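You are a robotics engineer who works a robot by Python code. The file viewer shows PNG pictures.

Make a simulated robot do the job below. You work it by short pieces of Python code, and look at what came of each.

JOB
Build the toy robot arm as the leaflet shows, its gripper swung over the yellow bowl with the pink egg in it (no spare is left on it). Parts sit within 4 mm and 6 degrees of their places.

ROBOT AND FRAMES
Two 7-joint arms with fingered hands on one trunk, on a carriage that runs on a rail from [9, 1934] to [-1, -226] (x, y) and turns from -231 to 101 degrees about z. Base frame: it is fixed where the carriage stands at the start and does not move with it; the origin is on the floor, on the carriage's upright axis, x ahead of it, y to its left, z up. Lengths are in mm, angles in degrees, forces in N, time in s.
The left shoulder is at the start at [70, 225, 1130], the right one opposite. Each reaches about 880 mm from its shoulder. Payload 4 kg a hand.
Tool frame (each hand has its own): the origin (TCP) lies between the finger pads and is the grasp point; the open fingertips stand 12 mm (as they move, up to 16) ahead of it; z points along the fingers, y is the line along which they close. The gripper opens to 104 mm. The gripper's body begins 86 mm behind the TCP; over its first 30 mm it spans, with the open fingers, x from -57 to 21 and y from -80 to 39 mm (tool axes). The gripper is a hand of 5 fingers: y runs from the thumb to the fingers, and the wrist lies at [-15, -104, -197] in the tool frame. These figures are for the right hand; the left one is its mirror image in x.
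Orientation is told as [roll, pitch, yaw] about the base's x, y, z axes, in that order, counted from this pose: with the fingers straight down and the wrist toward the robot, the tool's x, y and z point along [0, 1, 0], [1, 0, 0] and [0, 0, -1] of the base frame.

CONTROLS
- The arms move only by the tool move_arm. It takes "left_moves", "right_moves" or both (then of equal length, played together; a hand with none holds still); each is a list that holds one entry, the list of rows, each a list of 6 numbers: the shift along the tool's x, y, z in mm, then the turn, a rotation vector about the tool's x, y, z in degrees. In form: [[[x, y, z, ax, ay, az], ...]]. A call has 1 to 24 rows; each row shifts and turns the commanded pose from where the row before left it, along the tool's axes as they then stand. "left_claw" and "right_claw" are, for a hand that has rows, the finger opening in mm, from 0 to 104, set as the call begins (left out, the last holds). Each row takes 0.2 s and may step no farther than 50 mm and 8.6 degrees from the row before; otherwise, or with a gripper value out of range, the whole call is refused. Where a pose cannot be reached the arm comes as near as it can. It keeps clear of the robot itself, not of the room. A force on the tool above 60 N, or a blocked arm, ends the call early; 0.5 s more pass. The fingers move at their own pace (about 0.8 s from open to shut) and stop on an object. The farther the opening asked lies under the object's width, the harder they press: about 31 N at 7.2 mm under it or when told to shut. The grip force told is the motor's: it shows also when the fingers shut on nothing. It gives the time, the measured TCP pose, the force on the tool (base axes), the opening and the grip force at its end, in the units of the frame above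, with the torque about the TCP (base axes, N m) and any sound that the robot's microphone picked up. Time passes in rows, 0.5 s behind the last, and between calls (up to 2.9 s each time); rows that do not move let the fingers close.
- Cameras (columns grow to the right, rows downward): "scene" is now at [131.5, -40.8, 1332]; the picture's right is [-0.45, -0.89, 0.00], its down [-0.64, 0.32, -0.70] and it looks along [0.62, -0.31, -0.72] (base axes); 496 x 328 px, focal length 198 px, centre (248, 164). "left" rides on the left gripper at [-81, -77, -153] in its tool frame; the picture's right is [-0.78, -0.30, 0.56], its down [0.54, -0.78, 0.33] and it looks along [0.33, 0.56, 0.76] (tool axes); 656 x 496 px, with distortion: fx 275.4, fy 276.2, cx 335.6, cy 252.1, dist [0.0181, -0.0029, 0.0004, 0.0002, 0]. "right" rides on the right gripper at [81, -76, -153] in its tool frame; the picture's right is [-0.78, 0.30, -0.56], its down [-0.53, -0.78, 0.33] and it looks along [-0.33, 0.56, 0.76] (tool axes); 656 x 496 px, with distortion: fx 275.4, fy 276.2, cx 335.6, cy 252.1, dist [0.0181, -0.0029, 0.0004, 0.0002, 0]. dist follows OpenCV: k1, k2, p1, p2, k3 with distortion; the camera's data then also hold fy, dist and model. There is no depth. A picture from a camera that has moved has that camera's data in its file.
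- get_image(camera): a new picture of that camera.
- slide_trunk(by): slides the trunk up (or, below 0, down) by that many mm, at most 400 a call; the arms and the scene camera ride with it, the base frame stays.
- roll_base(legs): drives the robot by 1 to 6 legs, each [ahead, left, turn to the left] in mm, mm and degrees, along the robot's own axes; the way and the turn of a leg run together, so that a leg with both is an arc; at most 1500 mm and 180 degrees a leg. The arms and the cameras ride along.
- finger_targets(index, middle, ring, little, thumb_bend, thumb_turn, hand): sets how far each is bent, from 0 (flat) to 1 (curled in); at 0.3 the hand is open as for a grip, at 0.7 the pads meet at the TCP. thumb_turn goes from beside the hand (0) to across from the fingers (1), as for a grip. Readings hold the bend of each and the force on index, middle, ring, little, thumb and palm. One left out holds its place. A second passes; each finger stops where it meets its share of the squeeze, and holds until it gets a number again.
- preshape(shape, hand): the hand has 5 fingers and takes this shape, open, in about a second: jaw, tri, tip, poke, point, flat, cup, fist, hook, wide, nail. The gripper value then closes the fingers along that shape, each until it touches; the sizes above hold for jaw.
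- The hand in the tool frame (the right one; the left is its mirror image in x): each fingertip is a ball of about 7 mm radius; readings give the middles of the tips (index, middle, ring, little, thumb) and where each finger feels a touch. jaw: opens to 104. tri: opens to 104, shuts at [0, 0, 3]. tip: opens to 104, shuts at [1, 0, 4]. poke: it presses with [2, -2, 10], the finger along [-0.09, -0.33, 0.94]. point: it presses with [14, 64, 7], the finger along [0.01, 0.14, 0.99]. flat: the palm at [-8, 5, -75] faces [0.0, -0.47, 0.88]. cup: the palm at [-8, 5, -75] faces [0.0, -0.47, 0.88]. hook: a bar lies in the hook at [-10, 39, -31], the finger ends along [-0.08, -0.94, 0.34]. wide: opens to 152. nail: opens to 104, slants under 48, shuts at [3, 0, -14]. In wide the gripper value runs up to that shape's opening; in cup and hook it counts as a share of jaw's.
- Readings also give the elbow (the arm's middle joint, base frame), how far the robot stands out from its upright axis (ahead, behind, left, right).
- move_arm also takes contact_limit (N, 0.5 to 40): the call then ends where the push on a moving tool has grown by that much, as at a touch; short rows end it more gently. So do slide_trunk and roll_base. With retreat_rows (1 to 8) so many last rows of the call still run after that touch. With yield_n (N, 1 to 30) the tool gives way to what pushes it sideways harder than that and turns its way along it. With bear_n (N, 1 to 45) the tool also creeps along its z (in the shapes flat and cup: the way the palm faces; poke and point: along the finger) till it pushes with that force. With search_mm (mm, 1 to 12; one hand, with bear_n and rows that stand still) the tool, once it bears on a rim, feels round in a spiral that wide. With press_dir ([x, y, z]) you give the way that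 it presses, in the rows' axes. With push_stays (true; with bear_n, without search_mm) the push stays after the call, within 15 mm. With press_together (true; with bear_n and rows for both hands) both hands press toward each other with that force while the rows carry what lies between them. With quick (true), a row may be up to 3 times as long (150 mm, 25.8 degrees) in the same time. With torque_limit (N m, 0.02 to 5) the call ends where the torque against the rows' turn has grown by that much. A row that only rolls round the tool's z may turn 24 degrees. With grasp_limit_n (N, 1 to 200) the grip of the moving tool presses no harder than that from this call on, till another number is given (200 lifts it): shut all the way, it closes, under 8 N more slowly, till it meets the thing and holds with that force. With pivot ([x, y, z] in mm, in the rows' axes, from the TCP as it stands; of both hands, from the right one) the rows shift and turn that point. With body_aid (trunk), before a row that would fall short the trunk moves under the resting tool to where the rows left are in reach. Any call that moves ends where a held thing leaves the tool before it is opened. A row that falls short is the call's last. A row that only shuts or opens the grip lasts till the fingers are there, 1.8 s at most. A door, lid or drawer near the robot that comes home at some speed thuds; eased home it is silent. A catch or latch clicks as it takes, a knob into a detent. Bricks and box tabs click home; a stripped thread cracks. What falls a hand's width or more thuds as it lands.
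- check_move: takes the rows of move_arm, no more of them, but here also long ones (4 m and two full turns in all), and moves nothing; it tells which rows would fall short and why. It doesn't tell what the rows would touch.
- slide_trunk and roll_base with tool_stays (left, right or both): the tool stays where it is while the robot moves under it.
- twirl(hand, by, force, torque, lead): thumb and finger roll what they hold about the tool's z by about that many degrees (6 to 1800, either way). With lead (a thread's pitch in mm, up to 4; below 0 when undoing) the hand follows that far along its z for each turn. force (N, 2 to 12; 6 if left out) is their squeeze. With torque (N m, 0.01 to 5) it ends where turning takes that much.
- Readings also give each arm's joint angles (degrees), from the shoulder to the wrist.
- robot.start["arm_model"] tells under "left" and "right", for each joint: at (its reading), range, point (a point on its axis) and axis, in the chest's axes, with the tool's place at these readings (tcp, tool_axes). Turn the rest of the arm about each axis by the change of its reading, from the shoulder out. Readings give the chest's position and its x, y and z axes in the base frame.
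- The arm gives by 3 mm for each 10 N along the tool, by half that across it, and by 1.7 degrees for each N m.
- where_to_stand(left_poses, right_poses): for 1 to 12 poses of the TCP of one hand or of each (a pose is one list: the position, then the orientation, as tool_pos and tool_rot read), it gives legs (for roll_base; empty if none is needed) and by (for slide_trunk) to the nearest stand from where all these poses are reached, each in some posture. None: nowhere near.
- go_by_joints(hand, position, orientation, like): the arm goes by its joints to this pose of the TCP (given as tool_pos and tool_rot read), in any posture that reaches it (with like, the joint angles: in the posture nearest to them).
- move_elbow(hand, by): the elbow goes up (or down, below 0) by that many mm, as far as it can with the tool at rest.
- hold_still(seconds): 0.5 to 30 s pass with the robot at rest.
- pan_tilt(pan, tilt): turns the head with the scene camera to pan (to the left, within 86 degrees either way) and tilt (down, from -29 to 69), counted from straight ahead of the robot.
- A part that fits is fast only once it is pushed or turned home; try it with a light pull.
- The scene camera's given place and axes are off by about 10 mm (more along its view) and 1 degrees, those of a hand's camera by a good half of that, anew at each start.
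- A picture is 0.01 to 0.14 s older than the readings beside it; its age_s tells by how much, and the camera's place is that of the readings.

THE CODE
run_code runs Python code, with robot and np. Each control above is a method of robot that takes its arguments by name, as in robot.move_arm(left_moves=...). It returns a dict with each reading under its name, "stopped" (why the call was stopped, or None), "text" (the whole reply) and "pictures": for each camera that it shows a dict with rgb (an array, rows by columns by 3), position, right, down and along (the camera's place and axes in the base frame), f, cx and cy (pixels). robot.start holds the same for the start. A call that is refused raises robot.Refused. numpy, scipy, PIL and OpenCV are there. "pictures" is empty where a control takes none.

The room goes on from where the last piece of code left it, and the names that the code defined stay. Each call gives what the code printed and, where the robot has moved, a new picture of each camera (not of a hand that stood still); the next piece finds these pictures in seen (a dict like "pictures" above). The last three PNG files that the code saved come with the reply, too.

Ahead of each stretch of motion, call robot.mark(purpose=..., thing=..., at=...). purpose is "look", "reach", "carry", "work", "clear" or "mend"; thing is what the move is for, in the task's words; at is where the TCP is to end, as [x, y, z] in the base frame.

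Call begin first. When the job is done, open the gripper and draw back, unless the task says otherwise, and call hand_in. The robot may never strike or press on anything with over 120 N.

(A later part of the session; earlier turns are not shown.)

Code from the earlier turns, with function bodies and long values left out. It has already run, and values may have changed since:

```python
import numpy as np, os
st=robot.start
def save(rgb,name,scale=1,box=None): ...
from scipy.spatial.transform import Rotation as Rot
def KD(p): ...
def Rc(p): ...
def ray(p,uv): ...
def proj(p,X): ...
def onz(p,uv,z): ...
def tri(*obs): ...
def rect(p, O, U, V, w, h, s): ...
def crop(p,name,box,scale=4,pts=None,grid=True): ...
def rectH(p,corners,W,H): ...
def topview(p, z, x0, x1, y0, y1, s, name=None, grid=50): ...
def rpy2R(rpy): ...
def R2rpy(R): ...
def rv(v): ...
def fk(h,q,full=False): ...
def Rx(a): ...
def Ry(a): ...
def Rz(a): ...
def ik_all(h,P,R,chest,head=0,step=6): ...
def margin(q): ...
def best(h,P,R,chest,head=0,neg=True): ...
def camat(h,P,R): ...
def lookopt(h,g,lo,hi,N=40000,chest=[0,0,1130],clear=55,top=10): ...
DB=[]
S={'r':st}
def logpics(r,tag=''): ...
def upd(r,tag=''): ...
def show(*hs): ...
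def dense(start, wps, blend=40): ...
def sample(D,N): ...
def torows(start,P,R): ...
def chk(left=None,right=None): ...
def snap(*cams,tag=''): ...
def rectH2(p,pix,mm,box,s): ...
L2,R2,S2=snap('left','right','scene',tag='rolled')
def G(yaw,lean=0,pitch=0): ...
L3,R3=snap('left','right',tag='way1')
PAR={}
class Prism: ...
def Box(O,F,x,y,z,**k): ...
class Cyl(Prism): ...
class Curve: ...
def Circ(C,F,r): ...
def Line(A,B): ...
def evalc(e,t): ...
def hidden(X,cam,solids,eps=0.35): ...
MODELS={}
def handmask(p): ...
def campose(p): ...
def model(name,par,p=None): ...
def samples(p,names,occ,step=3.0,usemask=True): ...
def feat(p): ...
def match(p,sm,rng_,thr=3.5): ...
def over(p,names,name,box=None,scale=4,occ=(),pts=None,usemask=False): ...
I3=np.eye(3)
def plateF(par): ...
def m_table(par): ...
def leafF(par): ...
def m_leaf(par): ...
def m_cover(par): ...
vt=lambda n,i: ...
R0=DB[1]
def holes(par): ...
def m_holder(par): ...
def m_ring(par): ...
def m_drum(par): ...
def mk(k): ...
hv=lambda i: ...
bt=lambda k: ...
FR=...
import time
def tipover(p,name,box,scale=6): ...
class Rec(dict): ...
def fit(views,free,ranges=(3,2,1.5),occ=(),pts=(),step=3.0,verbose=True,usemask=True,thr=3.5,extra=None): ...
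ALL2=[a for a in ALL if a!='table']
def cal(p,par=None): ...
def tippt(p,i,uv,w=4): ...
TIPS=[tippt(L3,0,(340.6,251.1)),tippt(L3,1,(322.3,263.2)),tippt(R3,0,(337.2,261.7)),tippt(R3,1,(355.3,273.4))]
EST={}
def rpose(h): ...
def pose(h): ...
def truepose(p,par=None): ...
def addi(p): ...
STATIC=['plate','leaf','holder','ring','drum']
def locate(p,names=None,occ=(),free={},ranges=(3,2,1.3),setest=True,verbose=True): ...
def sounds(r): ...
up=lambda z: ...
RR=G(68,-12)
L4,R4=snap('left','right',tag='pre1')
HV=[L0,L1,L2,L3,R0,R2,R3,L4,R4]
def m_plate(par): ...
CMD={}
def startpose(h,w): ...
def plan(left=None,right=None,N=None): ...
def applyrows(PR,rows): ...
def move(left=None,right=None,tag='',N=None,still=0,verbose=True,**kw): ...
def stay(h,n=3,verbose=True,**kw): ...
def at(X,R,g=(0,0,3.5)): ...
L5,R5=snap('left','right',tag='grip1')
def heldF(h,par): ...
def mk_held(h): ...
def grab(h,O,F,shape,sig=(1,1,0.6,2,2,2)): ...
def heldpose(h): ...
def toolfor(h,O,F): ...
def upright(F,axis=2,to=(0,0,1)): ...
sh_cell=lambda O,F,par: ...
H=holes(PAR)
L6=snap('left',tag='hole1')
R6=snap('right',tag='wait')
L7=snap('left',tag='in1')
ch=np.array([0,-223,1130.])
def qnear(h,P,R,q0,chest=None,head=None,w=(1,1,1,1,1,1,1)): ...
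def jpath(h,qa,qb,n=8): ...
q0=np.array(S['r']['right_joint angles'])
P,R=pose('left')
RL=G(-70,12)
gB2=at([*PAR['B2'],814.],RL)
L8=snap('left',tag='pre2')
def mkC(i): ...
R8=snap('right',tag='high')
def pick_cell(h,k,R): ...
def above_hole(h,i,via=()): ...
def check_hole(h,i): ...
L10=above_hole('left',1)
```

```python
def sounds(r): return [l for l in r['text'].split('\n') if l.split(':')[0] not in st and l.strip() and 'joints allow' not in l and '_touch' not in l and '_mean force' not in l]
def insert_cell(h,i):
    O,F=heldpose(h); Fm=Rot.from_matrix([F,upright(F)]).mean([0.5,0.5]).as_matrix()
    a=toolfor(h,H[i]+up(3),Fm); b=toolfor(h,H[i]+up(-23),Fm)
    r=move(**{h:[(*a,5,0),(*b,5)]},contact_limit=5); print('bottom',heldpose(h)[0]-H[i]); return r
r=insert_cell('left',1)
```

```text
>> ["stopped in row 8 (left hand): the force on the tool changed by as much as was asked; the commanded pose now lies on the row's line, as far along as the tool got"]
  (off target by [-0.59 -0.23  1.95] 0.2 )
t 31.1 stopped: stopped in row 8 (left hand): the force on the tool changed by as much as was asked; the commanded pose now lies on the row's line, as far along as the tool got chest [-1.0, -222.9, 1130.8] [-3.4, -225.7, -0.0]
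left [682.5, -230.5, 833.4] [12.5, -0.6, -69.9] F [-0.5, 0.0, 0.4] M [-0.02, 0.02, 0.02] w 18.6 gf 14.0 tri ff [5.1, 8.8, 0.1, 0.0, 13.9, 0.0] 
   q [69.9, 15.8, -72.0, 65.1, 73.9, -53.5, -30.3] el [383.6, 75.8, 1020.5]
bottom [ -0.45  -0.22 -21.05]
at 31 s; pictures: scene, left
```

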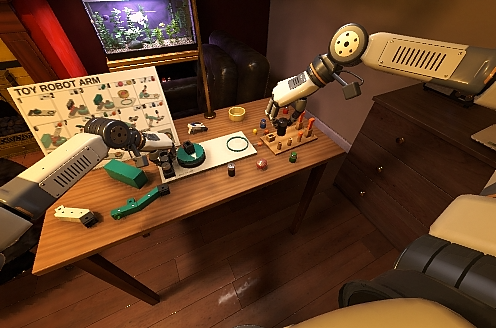

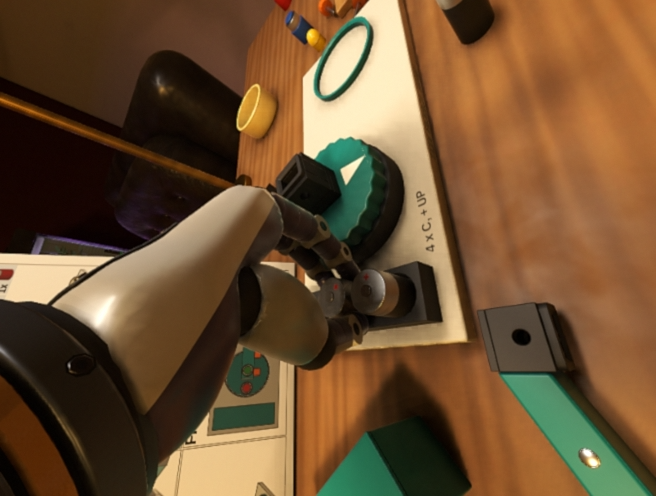

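```python
robot.mark(purpose='clear',thing='cell',at=(pose('left')[0]+up(40)).tolist())
r=stay('left',1,left_claw=36,verbose=False)
P,R=pose('left'); RC=G(-49.4,15)
robot.mark(purpose='reach',thing='battery cover',at=[705,-80,915])
r=move(left=[(P+up(50),R,25,20),(np.array([700,-75,915.]),RC,36)])
robot.mark(purpose='mend',thing='cell (right elbow down, joint 1 was at its end)',at=[610,-420,995])
try:
    r=upd(robot.go_by_joints(hand='right',position=[610,-420,995],orientation=R2rpy(RR).tolist(),like=[70,46,-52,93,85,-77,-31])); print(sounds(r))
    EST['right']=None; CMD['right']=(np.array([610,-420,995.]),RR); show('right')
except robot.Refused as e: print('refused',e)
```

```text
t 34.6 stopped: None chest [-0.8, -223.1, 1130.3] [-3.4, -225.7, -0.0]
left [700.0, -76.2, 913.5] [14.9, 0.0, -49.5] F [0.7, 0.2, -0.2] M [-0.04, 0.01, 0.01] w 36.8 gf 0.1 tri ff [0.1, 0.0, 0.0, 0.0, 0.0, 0.1] 
   q [74.8, 33.5, -68.9, 78.6, 67.0, -60.7, -11.5] el [355.5, 174.2, 1060.3]
[]
t 38.9 stopped: None chest [-0.9, -222.4, 1131.8] [-3.4, -225.7, -0.0]
right [611.3, -420.7, 995.5] [-11.9, -0.1, 68.0] F [-0.3, 1.1, 0.0] M [-0.01, 0.01, 0.01] w 18.7 gf 14.1 tri ff [6.9, 7.4, 0.0, 0.0, 11.8, 0.1] 
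   q [69.4, 44.6, -49.0, 92.5, 83.8, -78.1, -31.8] el [309.6, -674.0, 1056.0]
at 39 s; pictures: scene, right, left
```

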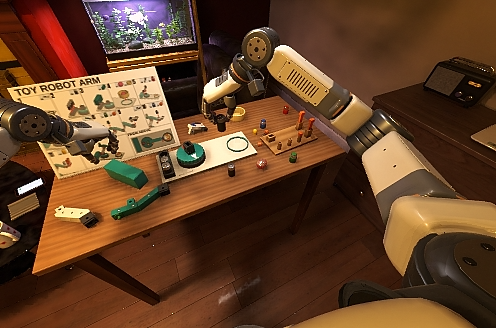

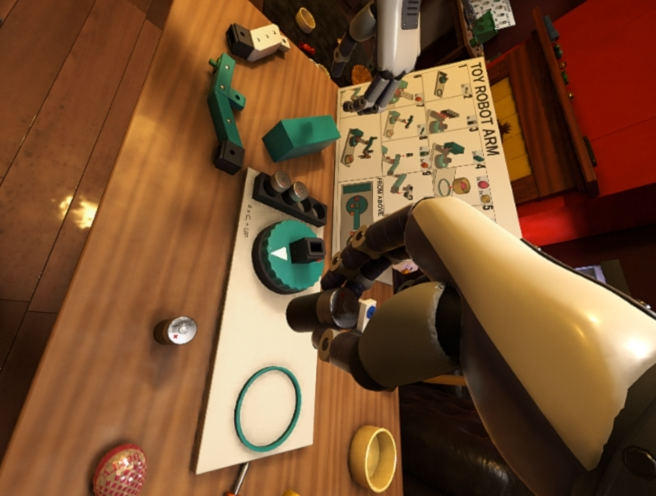

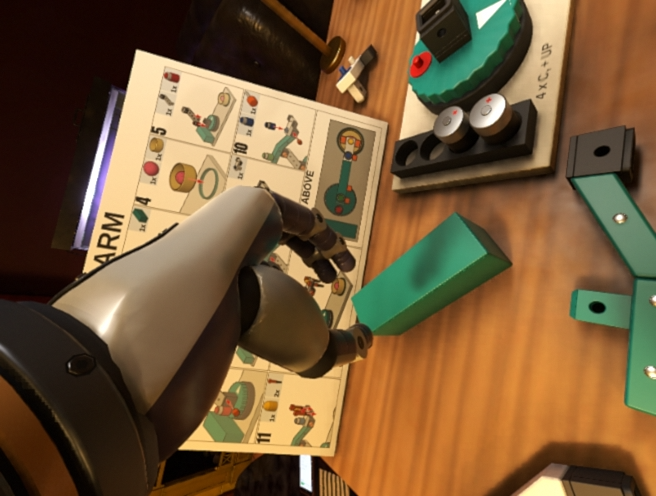

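```python
L11,R11=snap('left','right',tag='after2')
locate(L11,STATIC+['cover','C1','C2'],verbose=False); locate(R11,STATIC+['cover','B3','C1','C2'],occ=['held_right'],verbose=False)
fit([(R11,['held_right'])],{'held_right':None},ranges=(2,1.3),usemask=False)
def above_hole(h,i,via=(),Z=4):
    O,F=heldpose(h)
    P,R=toolfor(h,H[i]+up(8)+np.array([0.7,0,0]),Rz(Z)); P0=pose(h)[0]
    robot.mark(purpose='carry',thing='cell',at=(P-up(28)).tolist())
    move(**{h:[*[(v,R,36,40) for v in via],(np.array([P[0]+2,P[1],900]),R,36,12),(P,R,14)]},still=1)
    return check_hole(h,i)
R12=above_hole('right',2,via=[np.array([700,-255,930.])])
```

```text
rms [(22, 84, 0.38)]
  held_right [ 0.15  0.19  0.18  1.4  -1.42 -0.27] +- [0.23 0.22 0.46 0.52 0.3  2.33]
t 41.5 stopped: None chest [-0.7, -221.5, 1130.7] [-3.4, -225.7, -0.0]
right [714.2, -229.2, 861.8] [-10.6, -1.6, 71.9] F [0.7, 0.0, -0.3] M [0.0, -0.02, 0.03] w 18.7 gf 13.7 tri ff [6.8, 7.4, 0.1, 0.1, 11.8, 0.0] 
   q [69.1, 10.4, -57.8, 53.3, 73.9, -62.2, -44.2] el [388.0, -493.3, 1018.6]
rms [(23, 467, 0.28)]
  i_23 [ 0.19 -0.8   0.47 -0.02  0.01  0.04] +- [0.18 0.13 0.13 0.03 0.03 0.03]
  tool [ 715.75 -229.63  861.61] [-10.58  -1.71  71.9 ] | minus est [ 0.98  0.59 -0.2 ] | minus reading [ 1.55 -0.43 -0.19]
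rms [(23, 72, 0.37)]
  held_right [ 0.47 -0.38  0.21  0.9   0.17 -0.24] +- [0.33 0.29 0.49 0.62 0.49 2.33]
cell bottom-hole [0.12 1.51 7.74] axis [ 1.2  -1.13 57.28]
at 42 s; pictures: scene, right, a.png
```

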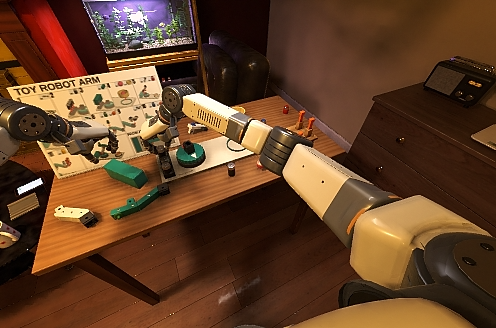

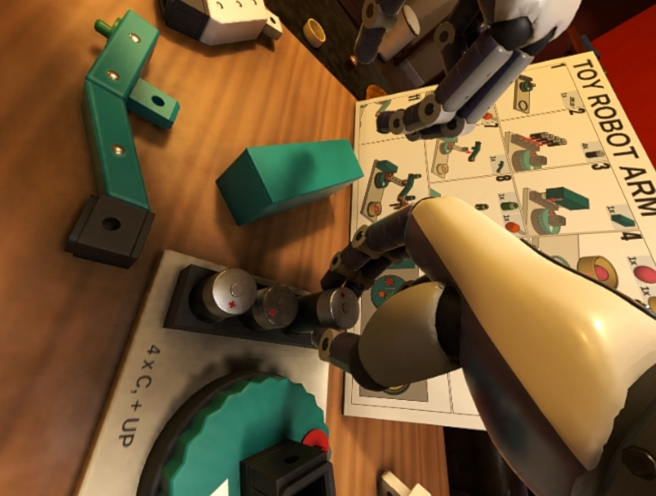

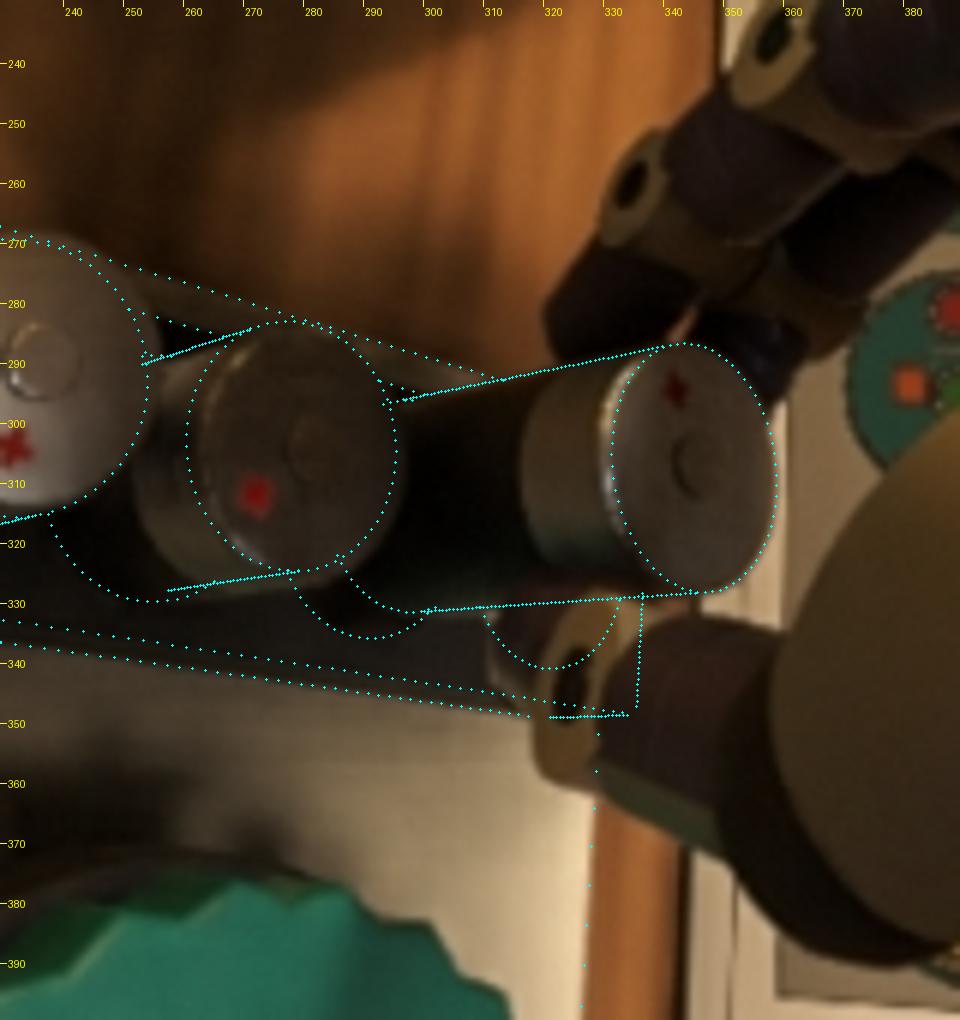

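```python
r=insert_cell('right',2)
```

```text
>> ["stopped in row 8 (right hand): the force on the tool changed by as much as was asked; the commanded pose now lies on the row's line, as far along as the tool got"]
  (off target by [-1.63 -0.04  4.51] 0.4 )
t 43.9 stopped: stopped in row 8 (right hand): the force on the tool changed by as much as was asked; the commanded pose now lies on the row's line, as far along as the tool got chest [-1.2, -221.6, 1130.5] [-3.4, -225.7, -0.0]
right [713.6, -230.8, 835.4] [-11.1, -1.1, 71.8] F [-0.1, -0.5, 0.9] M [-0.04, 0.02, 0.0] w 18.7 gf 13.6 tri ff [7.2, 7.9, 0.0, 0.0, 12.4, 0.1] 
   q [67.6, 10.4, -59.7, 52.2, 74.0, -59.3, -45.5] el [383.4, -492.2, 1008.4]
bottom [ -1.82  -0.15 -18.49]
at 44 s; pictures: scene, right
```

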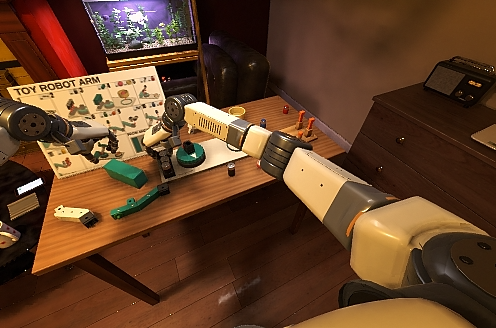

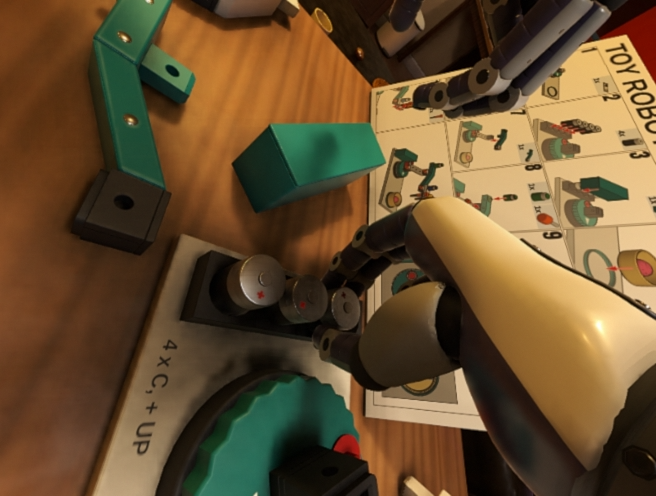

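```python
R13=snap('right',tag='in3'); locate(R13,STATIC+['cover','C1','C2'],occ=['held_right'],verbose=False)
robot.mark(purpose='clear',thing='cell',at=(pose('right')[0]+up(50)).tolist())
r=stay('right',1,right_claw=38,verbose=False)
P,R=pose('right'); RR=G(62,-14); g=at([*PAR['B3'],814.],RR)
robot.mark(purpose='reach',thing='cell',at=g.tolist())
r=move(right=[(P+up(68),R,25,20),(g+up(78),RR,42,35),(g+up(30),RR,20)])
R14=snap('right',tag='pre4'); locate(R14,STATIC+['cover','B3','C1','C2','C3'])
```

```text
t 48.1 stopped: None chest [-0.8, -221.5, 1131.1] [-3.4, -225.7, -0.0]
right [572.4, -430.1, 848.7] [-14.1, 0.2, 62.1] F [-0.3, -0.3, 0.1] M [-0.01, -0.04, 0.0] w 38.5 gf 0.0 tri ff [0.0, 0.1, 0.0, 0.0, 0.0, 0.1] 
   q [51.3, 52.3, -53.7, 103.8, 70.2, -59.8, -24.8] el [248.4, -704.0, 1001.8]
rms [(25, 791, 0.32)]
  i_25 [-0.57  0.12  0.55  0.   -0.02 -0.02] +- [0.1  0.11 0.09 0.02 0.02 0.01]
  tool [ 572.88 -430.99  847.89] [-14.05   0.08  62.16] | minus est [-0.02 -1.82 -0.03] | minus reading [ 0.48 -0.89 -0.81]
at 48 s; pictures: scene, right
```

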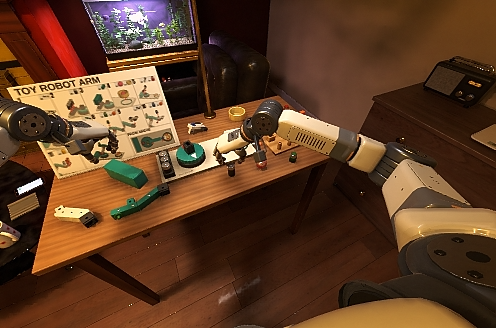

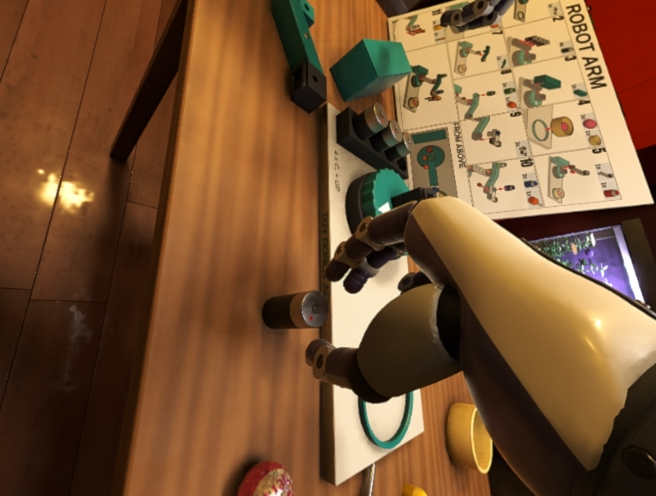

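```python
print(best('right',[746,-230,900],G(70,-14),ch),best('right',[744,-230,833],G(70,-14),ch))
R15=pick_cell('right','B3',RR)
P0=pose('right')[0]
R16=above_hole('right',3,via=[np.array([P0[0]+5,P0[1]+5,905]),np.array([680,-305,925.])],Z=7)
```

```text
m=32 L=624 q=[86, 10, -88, 46, 100, -51, -44] el=[408, -487, 1107] m=31 L=629 q=[80, 9, -89, 43, 99, -46, -48] el=[404, -479, 1072]
t 50.6 stopped: None chest [-0.8, -221.6, 1131.0] [-3.4, -225.7, -0.0]
right [573.4, -427.6, 817.0] [-14.0, 0.2, 62.3] F [-0.1, 0.0, -0.4] M [0.01, 0.03, -0.01] w 20.2 gf 9.9 tri ff [3.8, 5.3, 0.0, 0.0, 8.9, 0.0] 
   q [48.5, 51.3, -54.8, 102.2, 68.0, -56.6, -25.7] el [247.5, -702.8, 991.5]
rms [(26, 83, 0.26)]
  held_right [-0.1   0.44 -0.51  0.42 -0.51 -0.11] +- [0.25 0.22 0.43 0.63 0.36 2.31]
t 53.6 stopped: None chest [-0.7, -221.3, 1130.8] [-3.4, -225.7, -0.0]
right [743.2, -228.5, 860.5] [-13.6, -0.3, 69.3] F [0.1, 0.6, -0.2] M [0.01, 0.03, -0.02] w 18.2 gf 13.6 tri ff [5.1, 6.9, 0.1, 0.0, 12.2, 0.0] 
   q [71.5, 6.5, -58.4, 45.2, 71.1, -59.6, -45.6] el [394.9, -468.4, 1031.5]
rms [(27, 549, 0.4)]
  i_27 [ 0.33 -0.22  0.14 -0.24  0.04  0.01] +- [0.14 0.12 0.09 0.03 0.03 0.03]
  tool [ 742.47 -229.45  861.4 ] [-13.7   -0.17  69.16] | minus est [-1.5  -0.28  0.67] | minus reading [-0.73 -0.95  0.9 ]
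rms [(27, 76, 0.44)]
  held_right [ 0.49  0.32 -0.73  1.62 -1.09 -0.37] +- [0.29 0.25 0.46 0.63 0.47 2.31]
cell bottom-hole [-1.87 -0.68  8.61] axis [-0.11  1.59 57.28]
at 54 s; pictures: scene, right, a.png
```

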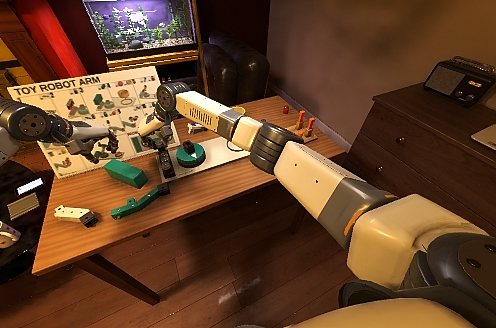

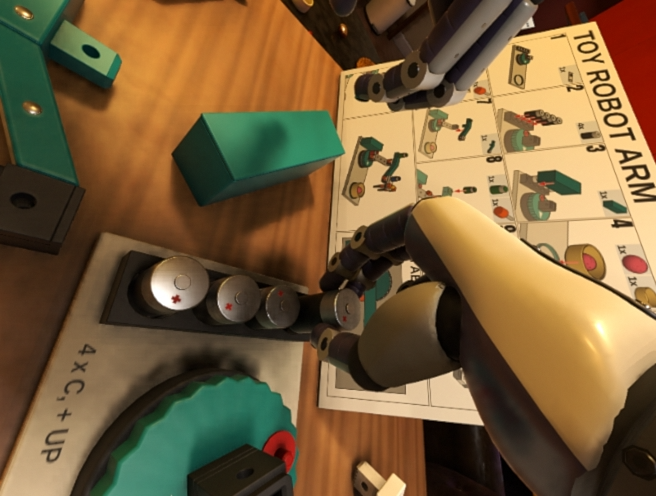

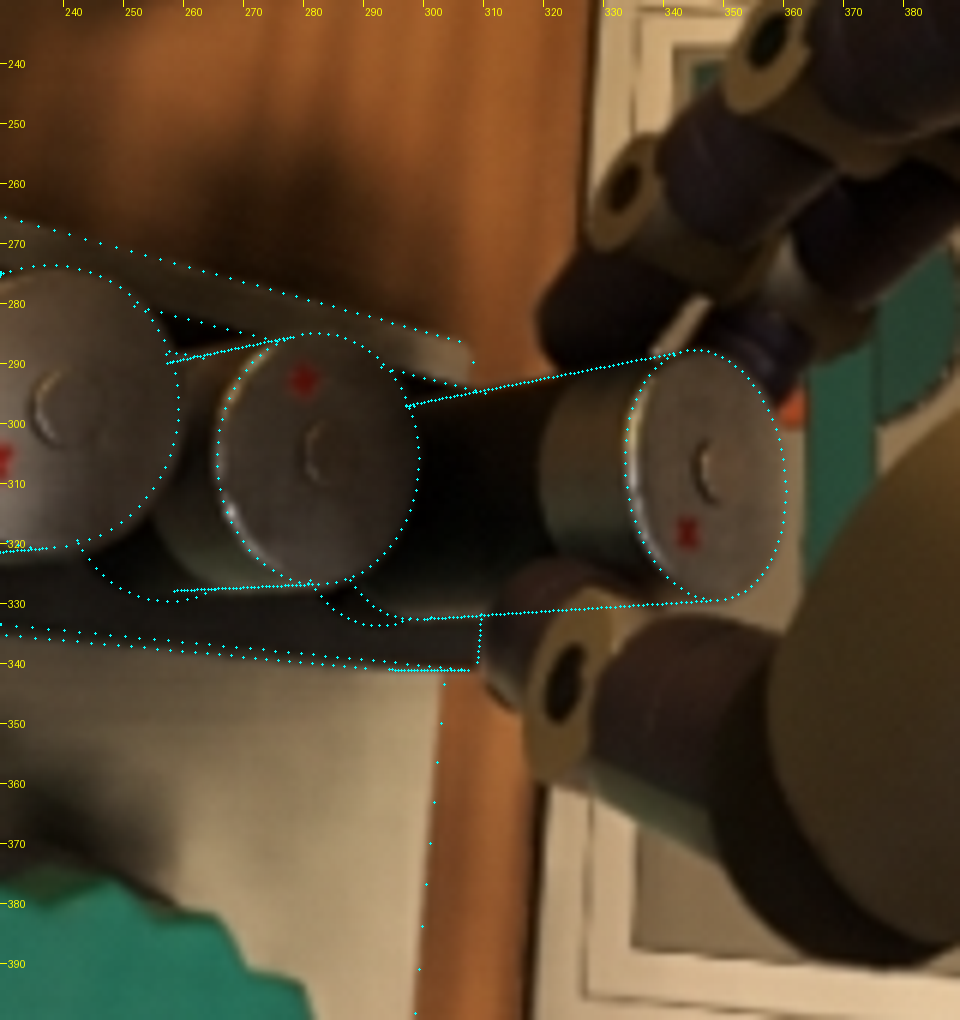

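```python
r=insert_cell('right',3)
```

```text
>> ["stopped in row 8 (right hand): the force on the tool changed by as much as was asked; the commanded pose now lies on the row's line, as far along as the tool got"]
  (off target by [-0.08 -1.32  4.6 ] 0.3 )
t 55.9 stopped: stopped in row 8 (right hand): the force on the tool changed by as much as was asked; the commanded pose now lies on the row's line, as far along as the tool got chest [-1.6, -222.0, 1130.7] [-3.4, -225.7, -0.0]
right [744.3, -230.6, 834.4] [-13.5, -1.0, 69.4] F [-1.4, -0.1, 1.3] M [-0.01, 0.03, 0.04] w 18.7 gf 14.5 tri ff [6.9, 7.4, 0.1, 0.0, 13.6, 0.1] 
   q [69.4, 5.5, -57.5, 42.1, 71.6, -57.0, -49.1] el [392.2, -464.8, 1020.7]
bottom [  0.03  -1.29 -18.4 ]
at 56 s; pictures: scene, right
```

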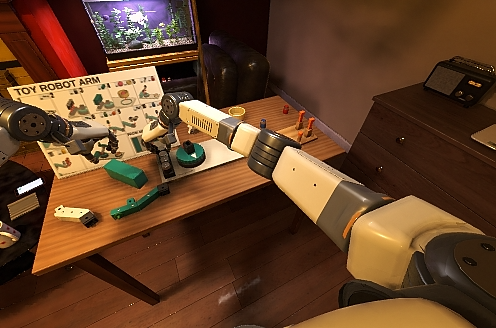

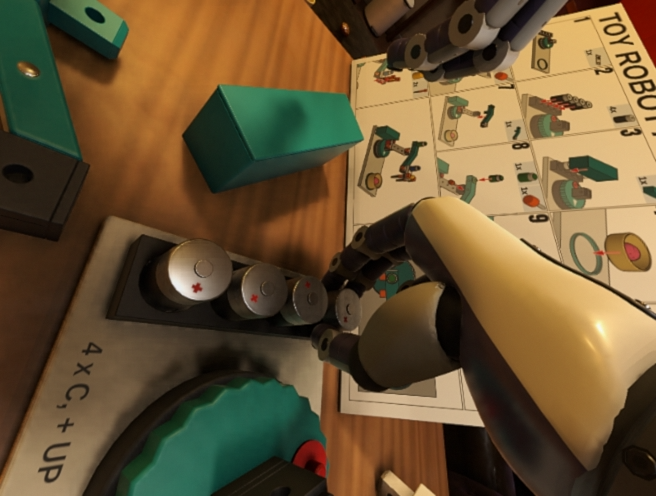

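```python
R17=snap('right',tag='in4'); locate(R17,STATIC+['cover','C1','C2','C3'],occ=['held_right'],verbose=False)
c=cal
print('bowl rim',tri((c(R0),(381.5,167)),(c(R2),(316,107.5)),(c(L6),(279,65)),(c(R11),(382,458))))
print('egg',tri((c(R0),(326,260)),(c(R2),(224,190)),(c(R3),(306.5,304)),(c(R8),(254,314)),(c(L8),(359,79))))
PAR['bowl']=np.array([885,-590,38.,38,34,37.])
def sh_bowl(O,F,par):
    a=par['bowl']; return [Cyl(O,F,a[2],0,a[3]),Circ(O+F[:,2]*a[3],F,a[4])]
MODELS['bowl']=lambda par:sh_bowl(np.array([par['bowl'][0],par['bowl'][1],par['tz'][0]]),I3,par)
X=tri((c(R0),(381.5,167)),(c(R2),(316,107.5)),(c(L6),(279,65)),(c(R11),(382,458)))[0]; PAR['bowl'][:2]=X[:2]; PAR['bowl'][3]=X[2]-PAR['tz'][0]
fit([(p,['bowl']) for p in (R0,R2,L4,L6,L10,R11,R6,R14)],{'bowl':[0,1,2,3,4]},ranges=(3,2,1.3,1.2))
over(R11,['bowl'],'a.png');over(L6,['bowl'],'b.png')
crop(R8,'c.png',(190,280,400,496),5.5)
```

```text
bowl rim (array([ 899.16, -592.67,  814.41]), [3.2, 1.6, 3.0, 2.9])
egg (array([ 561.03, -545.32,  795.1 ]), [0.6, 1.2, 0.7, 1.2, 0.7])
rms [(1, 64, 0.45), (6, 71, 0.47), (10, 71, 0.5), (14, 96, 0.46), (20, 81, 0.5), (22, 110, 0.42), (15, 61, 0.53), (25, 93, 0.49)]
  bowl [ 896.28 -595.17   39.33   36.25   34.31   37.  ] +- [0.19 0.12 0.09 0.11 0.13]
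at 56 s; pictures: a.png, b.png, c.png
```

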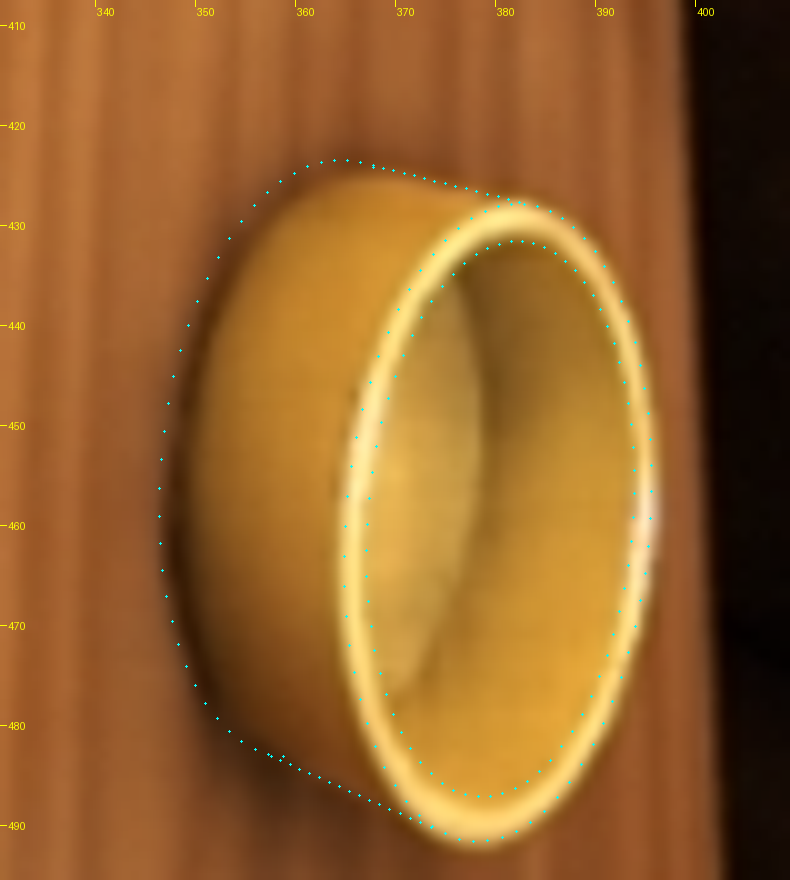

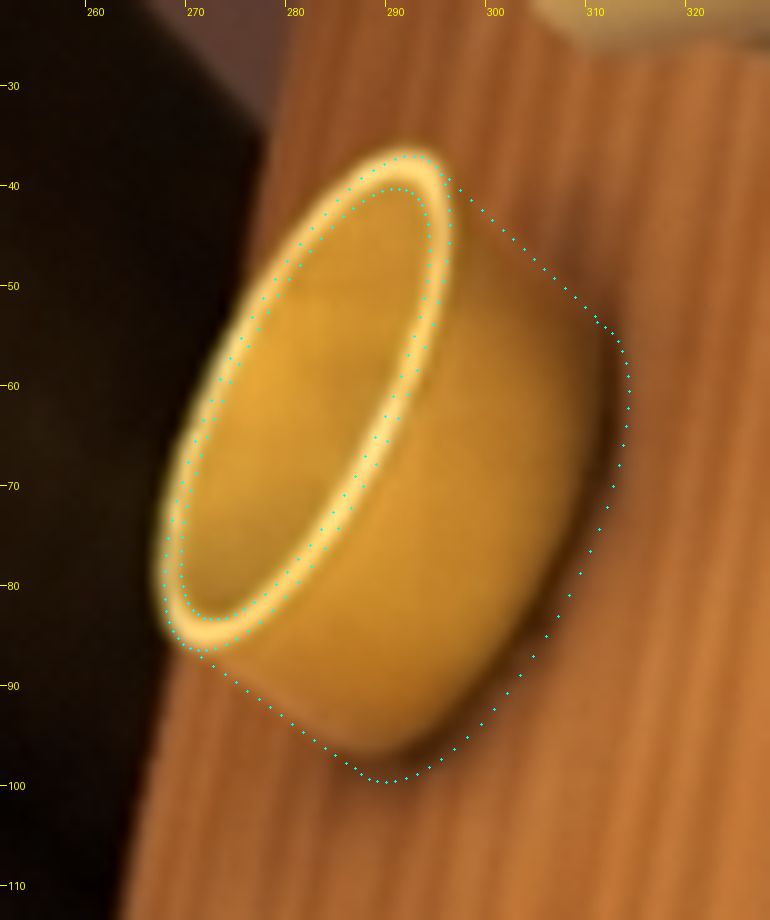

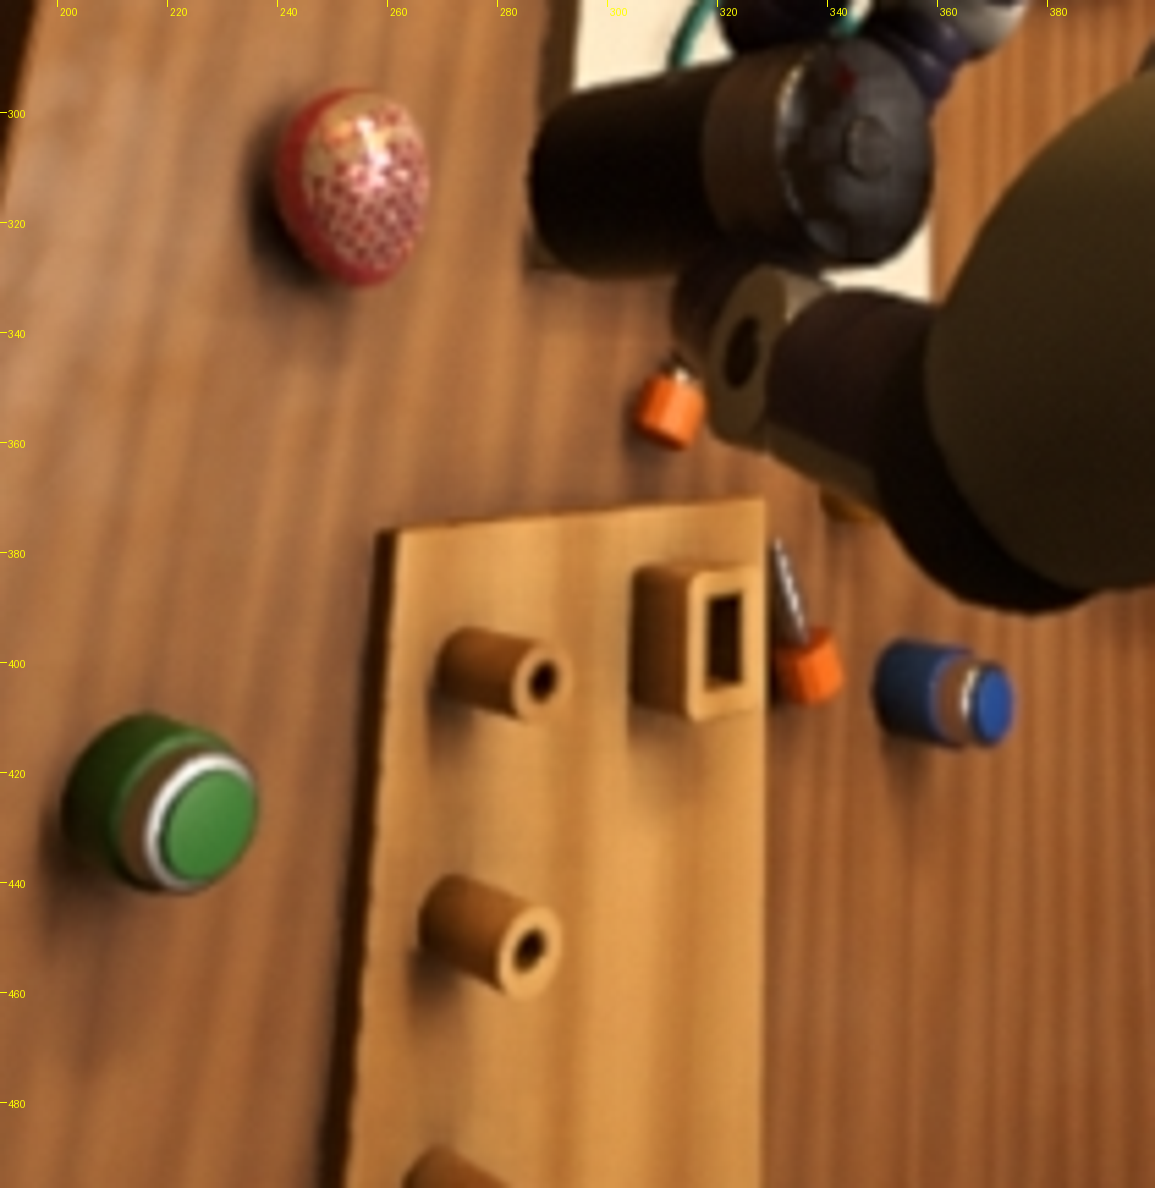

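```python
robot.mark(purpose='clear',thing='cell',at=(pose('right')[0]+up(50)).tolist())
r=stay('right',1,right_claw=38,verbose=False)
P,R=pose('right'); cv=PAR['cover']; RC=G(cv[2]-90,16)
gC=at([cv[0],cv[1],PAR['tz'][0]+cv[5]-13],RC)
robot.mark(purpose='reach',thing='battery cover',at=gC.tolist())
r=move(right=[(P+up(72),R,25,20),(np.array([715,-440,925.]),G(55,-16),42)],left=[(gC+up(36),RC)],left_claw=64)
L18,R18=snap('left','right',tag='precover')
CS=['C1','C2','C3','C4']
locate(L18,STATIC+['cover']+CS,verbose=False); locate(R18,STATIC+['cover']+CS,verbose=False)
NOW={L5['id']:['B2','B3'],R5['id']:['B2'],L6['id']:['B2','B3'],L7['id']:['B2'],L8['id']:['B2','B3'],R8['id']:['B3'],L10['id']:['B3'],L11['id']:[],R11['id']:['B3'],R12['id']:[],R14['id']:['B3'],R17['id']:[],L18['id']:[],R18['id']:[]}
VW=[(p,ALL2) for p in HV]+[(DB[i],STATIC+(['cover'] if i not in (L10['id'],) else [])+v) for i,v in NOW.items()]
FB=dict(FR); FB.pop('c_scene')
for p,_ in VW: FB[addi(p)]=None
t0=time.time(); fit(VW,FB,ranges=(1.5,1.2),pts=TIPS,step=4,verbose=False); print(time.time()-t0)
for k in FB:
    if k[:2]!='i_': print(k,PAR[k])
D=np.array([truepose(p)[0]-p['P'] for p,_ in VW]); print(D.mean(0),D.std(0))
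for h in ('left','right'):
    print(h,np.mean([p['R'].T@(truepose(p)[0]-p['P']) for p,_ in VW if p['cam']==h],0),np.mean([Rot.from_matrix(p['R'].T@truepose(p)[1]).as_rotvec(degrees=True) for p,_ in VW if p['cam']==h],0))
EST['left']=truepose(L18); EST['right']=truepose(R18)
over(L18,['cover','holder']+CS,'a.png',(330,60,600,400),4)
```

```text
(off target by [ 3.2  1.1 -3. ] 0.3 )
t 59.9 stopped: None chest [-0.6, -222.6, 1132.3] [-3.4, -225.7, -0.0]
left [710.2, -98.0, 858.7] [16.1, 0.1, -49.5] F [0.2, 0.7, -0.1] M [0.02, -0.03, 0.0] w 63.2 gf 0.0 tri ff [0.1, 0.1, 0.0, 0.0, 0.1, 0.0] 
   q [70.4, 29.5, -70.8, 74.6, 61.6, -55.3, -10.5] el [358.9, 153.4, 1038.4]
right [718.2, -438.9, 922.0] [-15.8, -0.1, 55.2] F [0.3, -0.5, 0.2] M [0.01, -0.01, 0.0] w 37.9 gf 0.1 tri ff [0.1, 0.0, 0.0, 0.1, 0.1, 0.0] 
   q [67.6, 34.2, -51.6, 71.1, 69.5, -67.0, -34.2] el [339.0, -625.1, 1032.7]
9.514466762542725
c_left [-3.53  4.87  3.98 -0.06 -0.31  0.18]
c_right [-0.73 -1.66  8.47  0.33  0.32  0.17]
tz [779.01]
plate [ 698.04 -379.47   -0.33  149.51  359.45   16.82]
leaf [808.98 120.59 784.61  -0.34  29.92 421.11 300.42]
cover [709.99 -97.5   40.62 132.44  42.47  54.47]
holder [  0.36 149.92 125.52  35.63  19.82  30.12  13.75]
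cell [12.63 47.45]
B1 [ 516.38 -175.32]
B2 [ 561.3  -300.07]
B3 [ 574.09 -428.9 ]
B4 [ 495.11 -444.98]
ring [   0.47 -128.48   40.     44.18    7.1 ]
drum [ 0.48 59.9  51.76 18.  ]
[-0.12 -0.16  0.32] [0.58 0.67 0.75]
left [ 0.1   0.02 -0.77] [-0.    0.01  0.01]
right [-0.18 -0.31  0.13] [-0.1   0.03 -0.03]
at 60 s; pictures: scene, right, left, a.png
```

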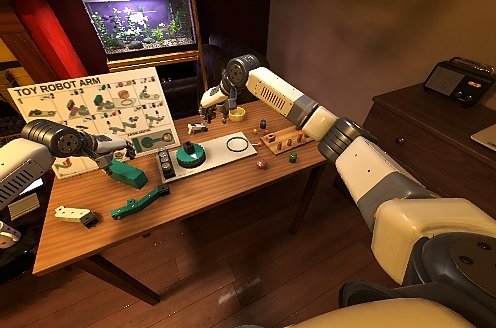

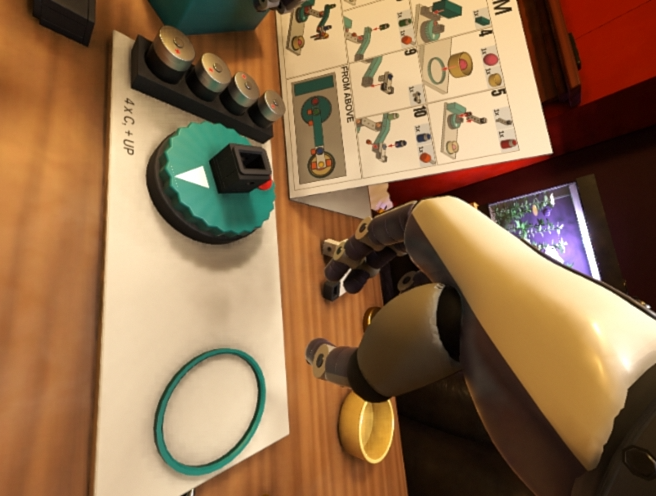

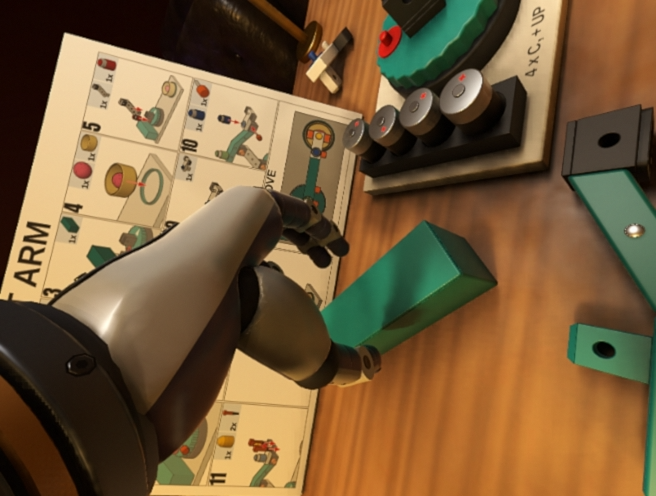

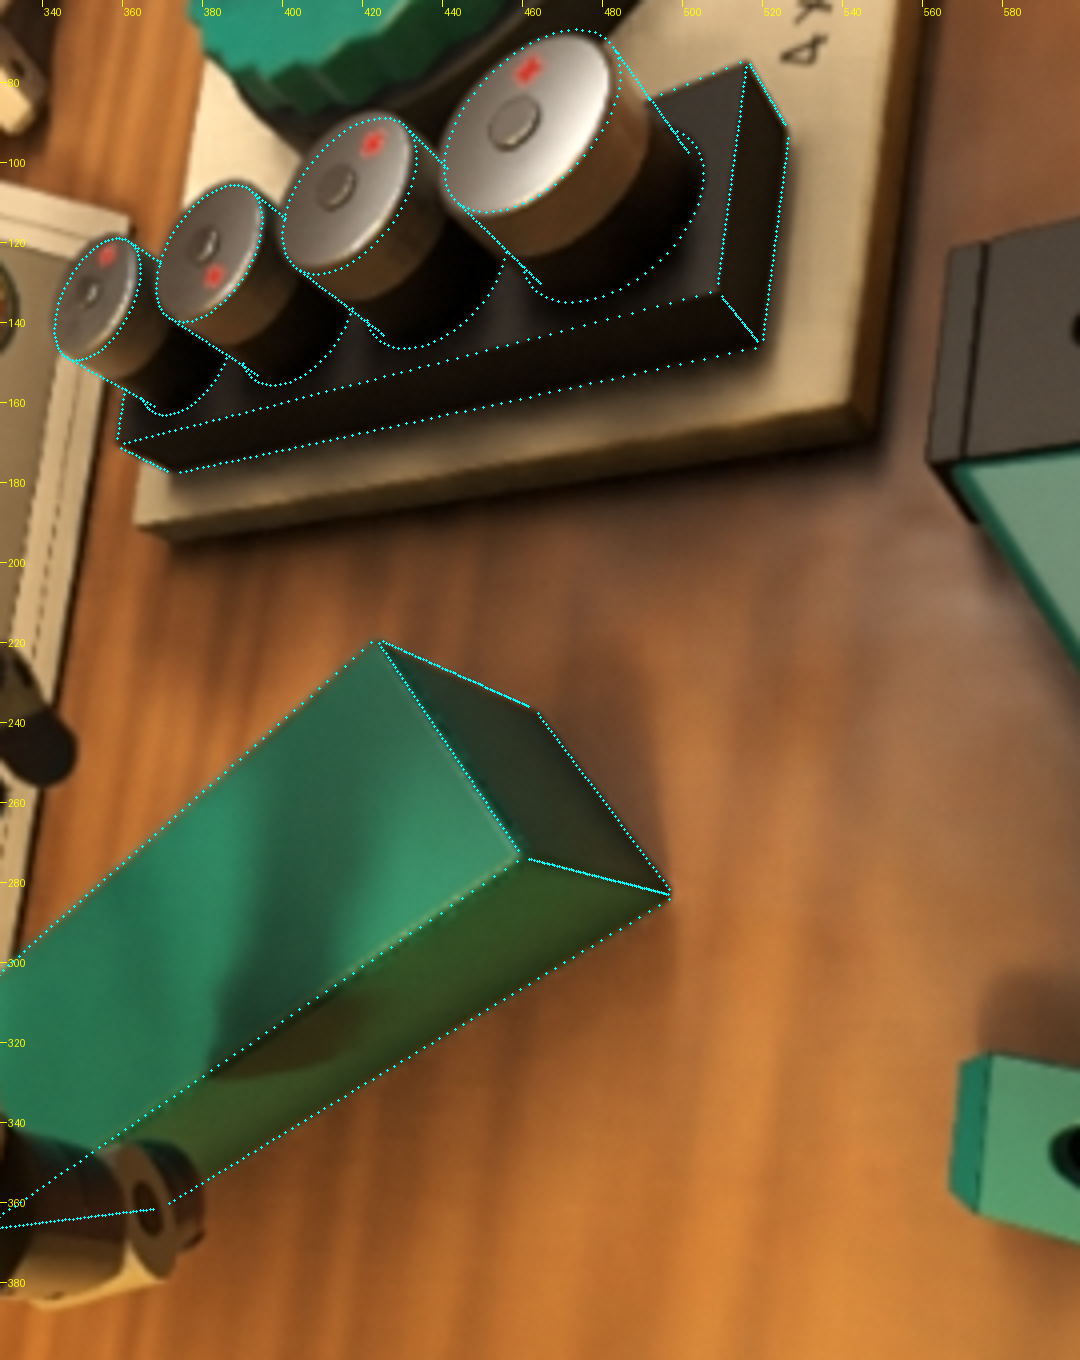

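```python
cv=PAR['cover']; gC=at([cv[0],cv[1],PAR['tz'][0]+cv[5]-11.5],RC)
move(left=[(gC+up(14),RC,14),(gC,RC,12)],verbose=False)
r=stay('left',1,left_claw=0,grasp_limit_n=16)
L19=snap('left',tag='gripcover'); locate(L19,STATIC+CS,occ=['cover'],verbose=False)
def sh_cover(O,F,par): a=par['cover']; return [Box(O,F,(-a[3]/2,a[3]/2),(-a[4]/2,a[4]/2),(0,a[5]))]
grab('left',[cv[0],cv[1],PAR['tz'][0]],Rz(cv[2]),sh_cover); fit([(L19,['held_left'])],{'held_left':None},ranges=(3,2,1.3))
Op,Fp=plateF(PAR); CV=Op+Fp@np.array([PAR['holder'][0],PAR['holder'][1],0])
P0,R0_=pose('left'); a=toolfor('left',CV+up(64),Fp); b=toolfor('left',CV+up(27),Fp)
print(best('left',*a,ch),best('left',*toolfor('left',CV,Fp),ch))
robot.mark(purpose='carry',thing='battery cover',at=toolfor('left',CV,Fp)[0].tolist())
a2=toolfor('left',CV+up(55),Fp)
r=move(left=[(P0+up(78),R0_,28,25),(*a,30,8),(*a2,10)],still=1)
L20,R20=snap('left','right',tag='overcells')
def seeheld(h,p,others=(),names=None,occ=(),ranges=(3,2,1.3),usemask=True):
    locate(p,names or STATIC,occ=['held_'+h]+list(occ),verbose=False)
    views=[(p,['held_'+h])]
    for o in others:
        o['other']={h:pose(h)}; locate(o,names or STATIC,occ=['held_'+h]+list(occ),verbose=False); views.append((o,['held_'+h]))
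    fit(views,{'held_'+h:None},ranges=ranges,occ=occ,usemask=usemask)
    return heldpose(h)
O,F=seeheld('left',L20,[R20],occ=CS); print(O-CV,Rot.from_matrix(F@Fp.T).as_rotvec(degrees=True))
over(L20,['held_left','holder'],'a.png',(280,180,560,420),4,occ=CS); over(R20,['held_left','holder'],'b.png',(110,0,330,160),5,occ=CS)
```

```text
t 62.4 stopped: None chest [-0.6, -222.5, 1132.3] [-3.4, -225.7, -0.0]
left [708.4, -98.0, 826.1] [16.1, 0.1, -49.5] F [-0.6, -0.1, 0.0] M [0.02, -0.01, 0.01] w 38.2 gf 16.2 tri ff [6.8, 5.4, 0.0, 0.0, 12.4, 0.1] 
   q [67.4, 29.1, -71.3, 73.0, 60.1, -52.1, -11.3] el [353.5, 153.0, 1021.3]
   tips [[-8.6, 25.4, 3.6], [8.5, 25.5, 4.3], [0.2, -27.8, 3.5]]
rms [(31, 167, 0.42)]
  held_left [-0.22 -2.31  1.31  1.67 -0.17 -0.64] +- [0.05 0.19 0.36 0.17 0.11 0.12]
m=38 L=603 q=[87, 15, -89, 55, 112, -54, -65] el=[403, 71, 1111] m=36 L=609 q=[81, 14, -90, 52, 112, -50, -69] el=[401, 64, 1077]
  (off target by [-1.06 -3.01 -1.35] 0.2 )
t 65.0 stopped: None chest [0.0, -221.7, 1130.8] [-3.4, -225.7, -0.0]
left [696.7, -233.5, 898.3] [16.1, -1.3, -91.6] F [-0.6, -0.4, -0.3] M [-0.02, 0.03, 0.02] w 36.3 gf 16.6 tri ff [7.9, 7.0, 0.0, 0.1, 15.0, 0.0] 
   q [74.9, 11.9, -64.6, 54.5, 89.1, -65.0, -63.1] el [394.4, 54.8, 1052.8]
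rms [(32, 153, 0.37), (33, 144, 0.34)]
  held_left [ 0.27 -3.17  0.13  0.58 -0.02  0.62] +- [0.04 0.06 0.07 0.09 0.07 0.09]
[-0.57 -2.81 55.97] [-0.51 -0.1  -1.63]
at 65 s; pictures: scene, left, a.png, b.png
```

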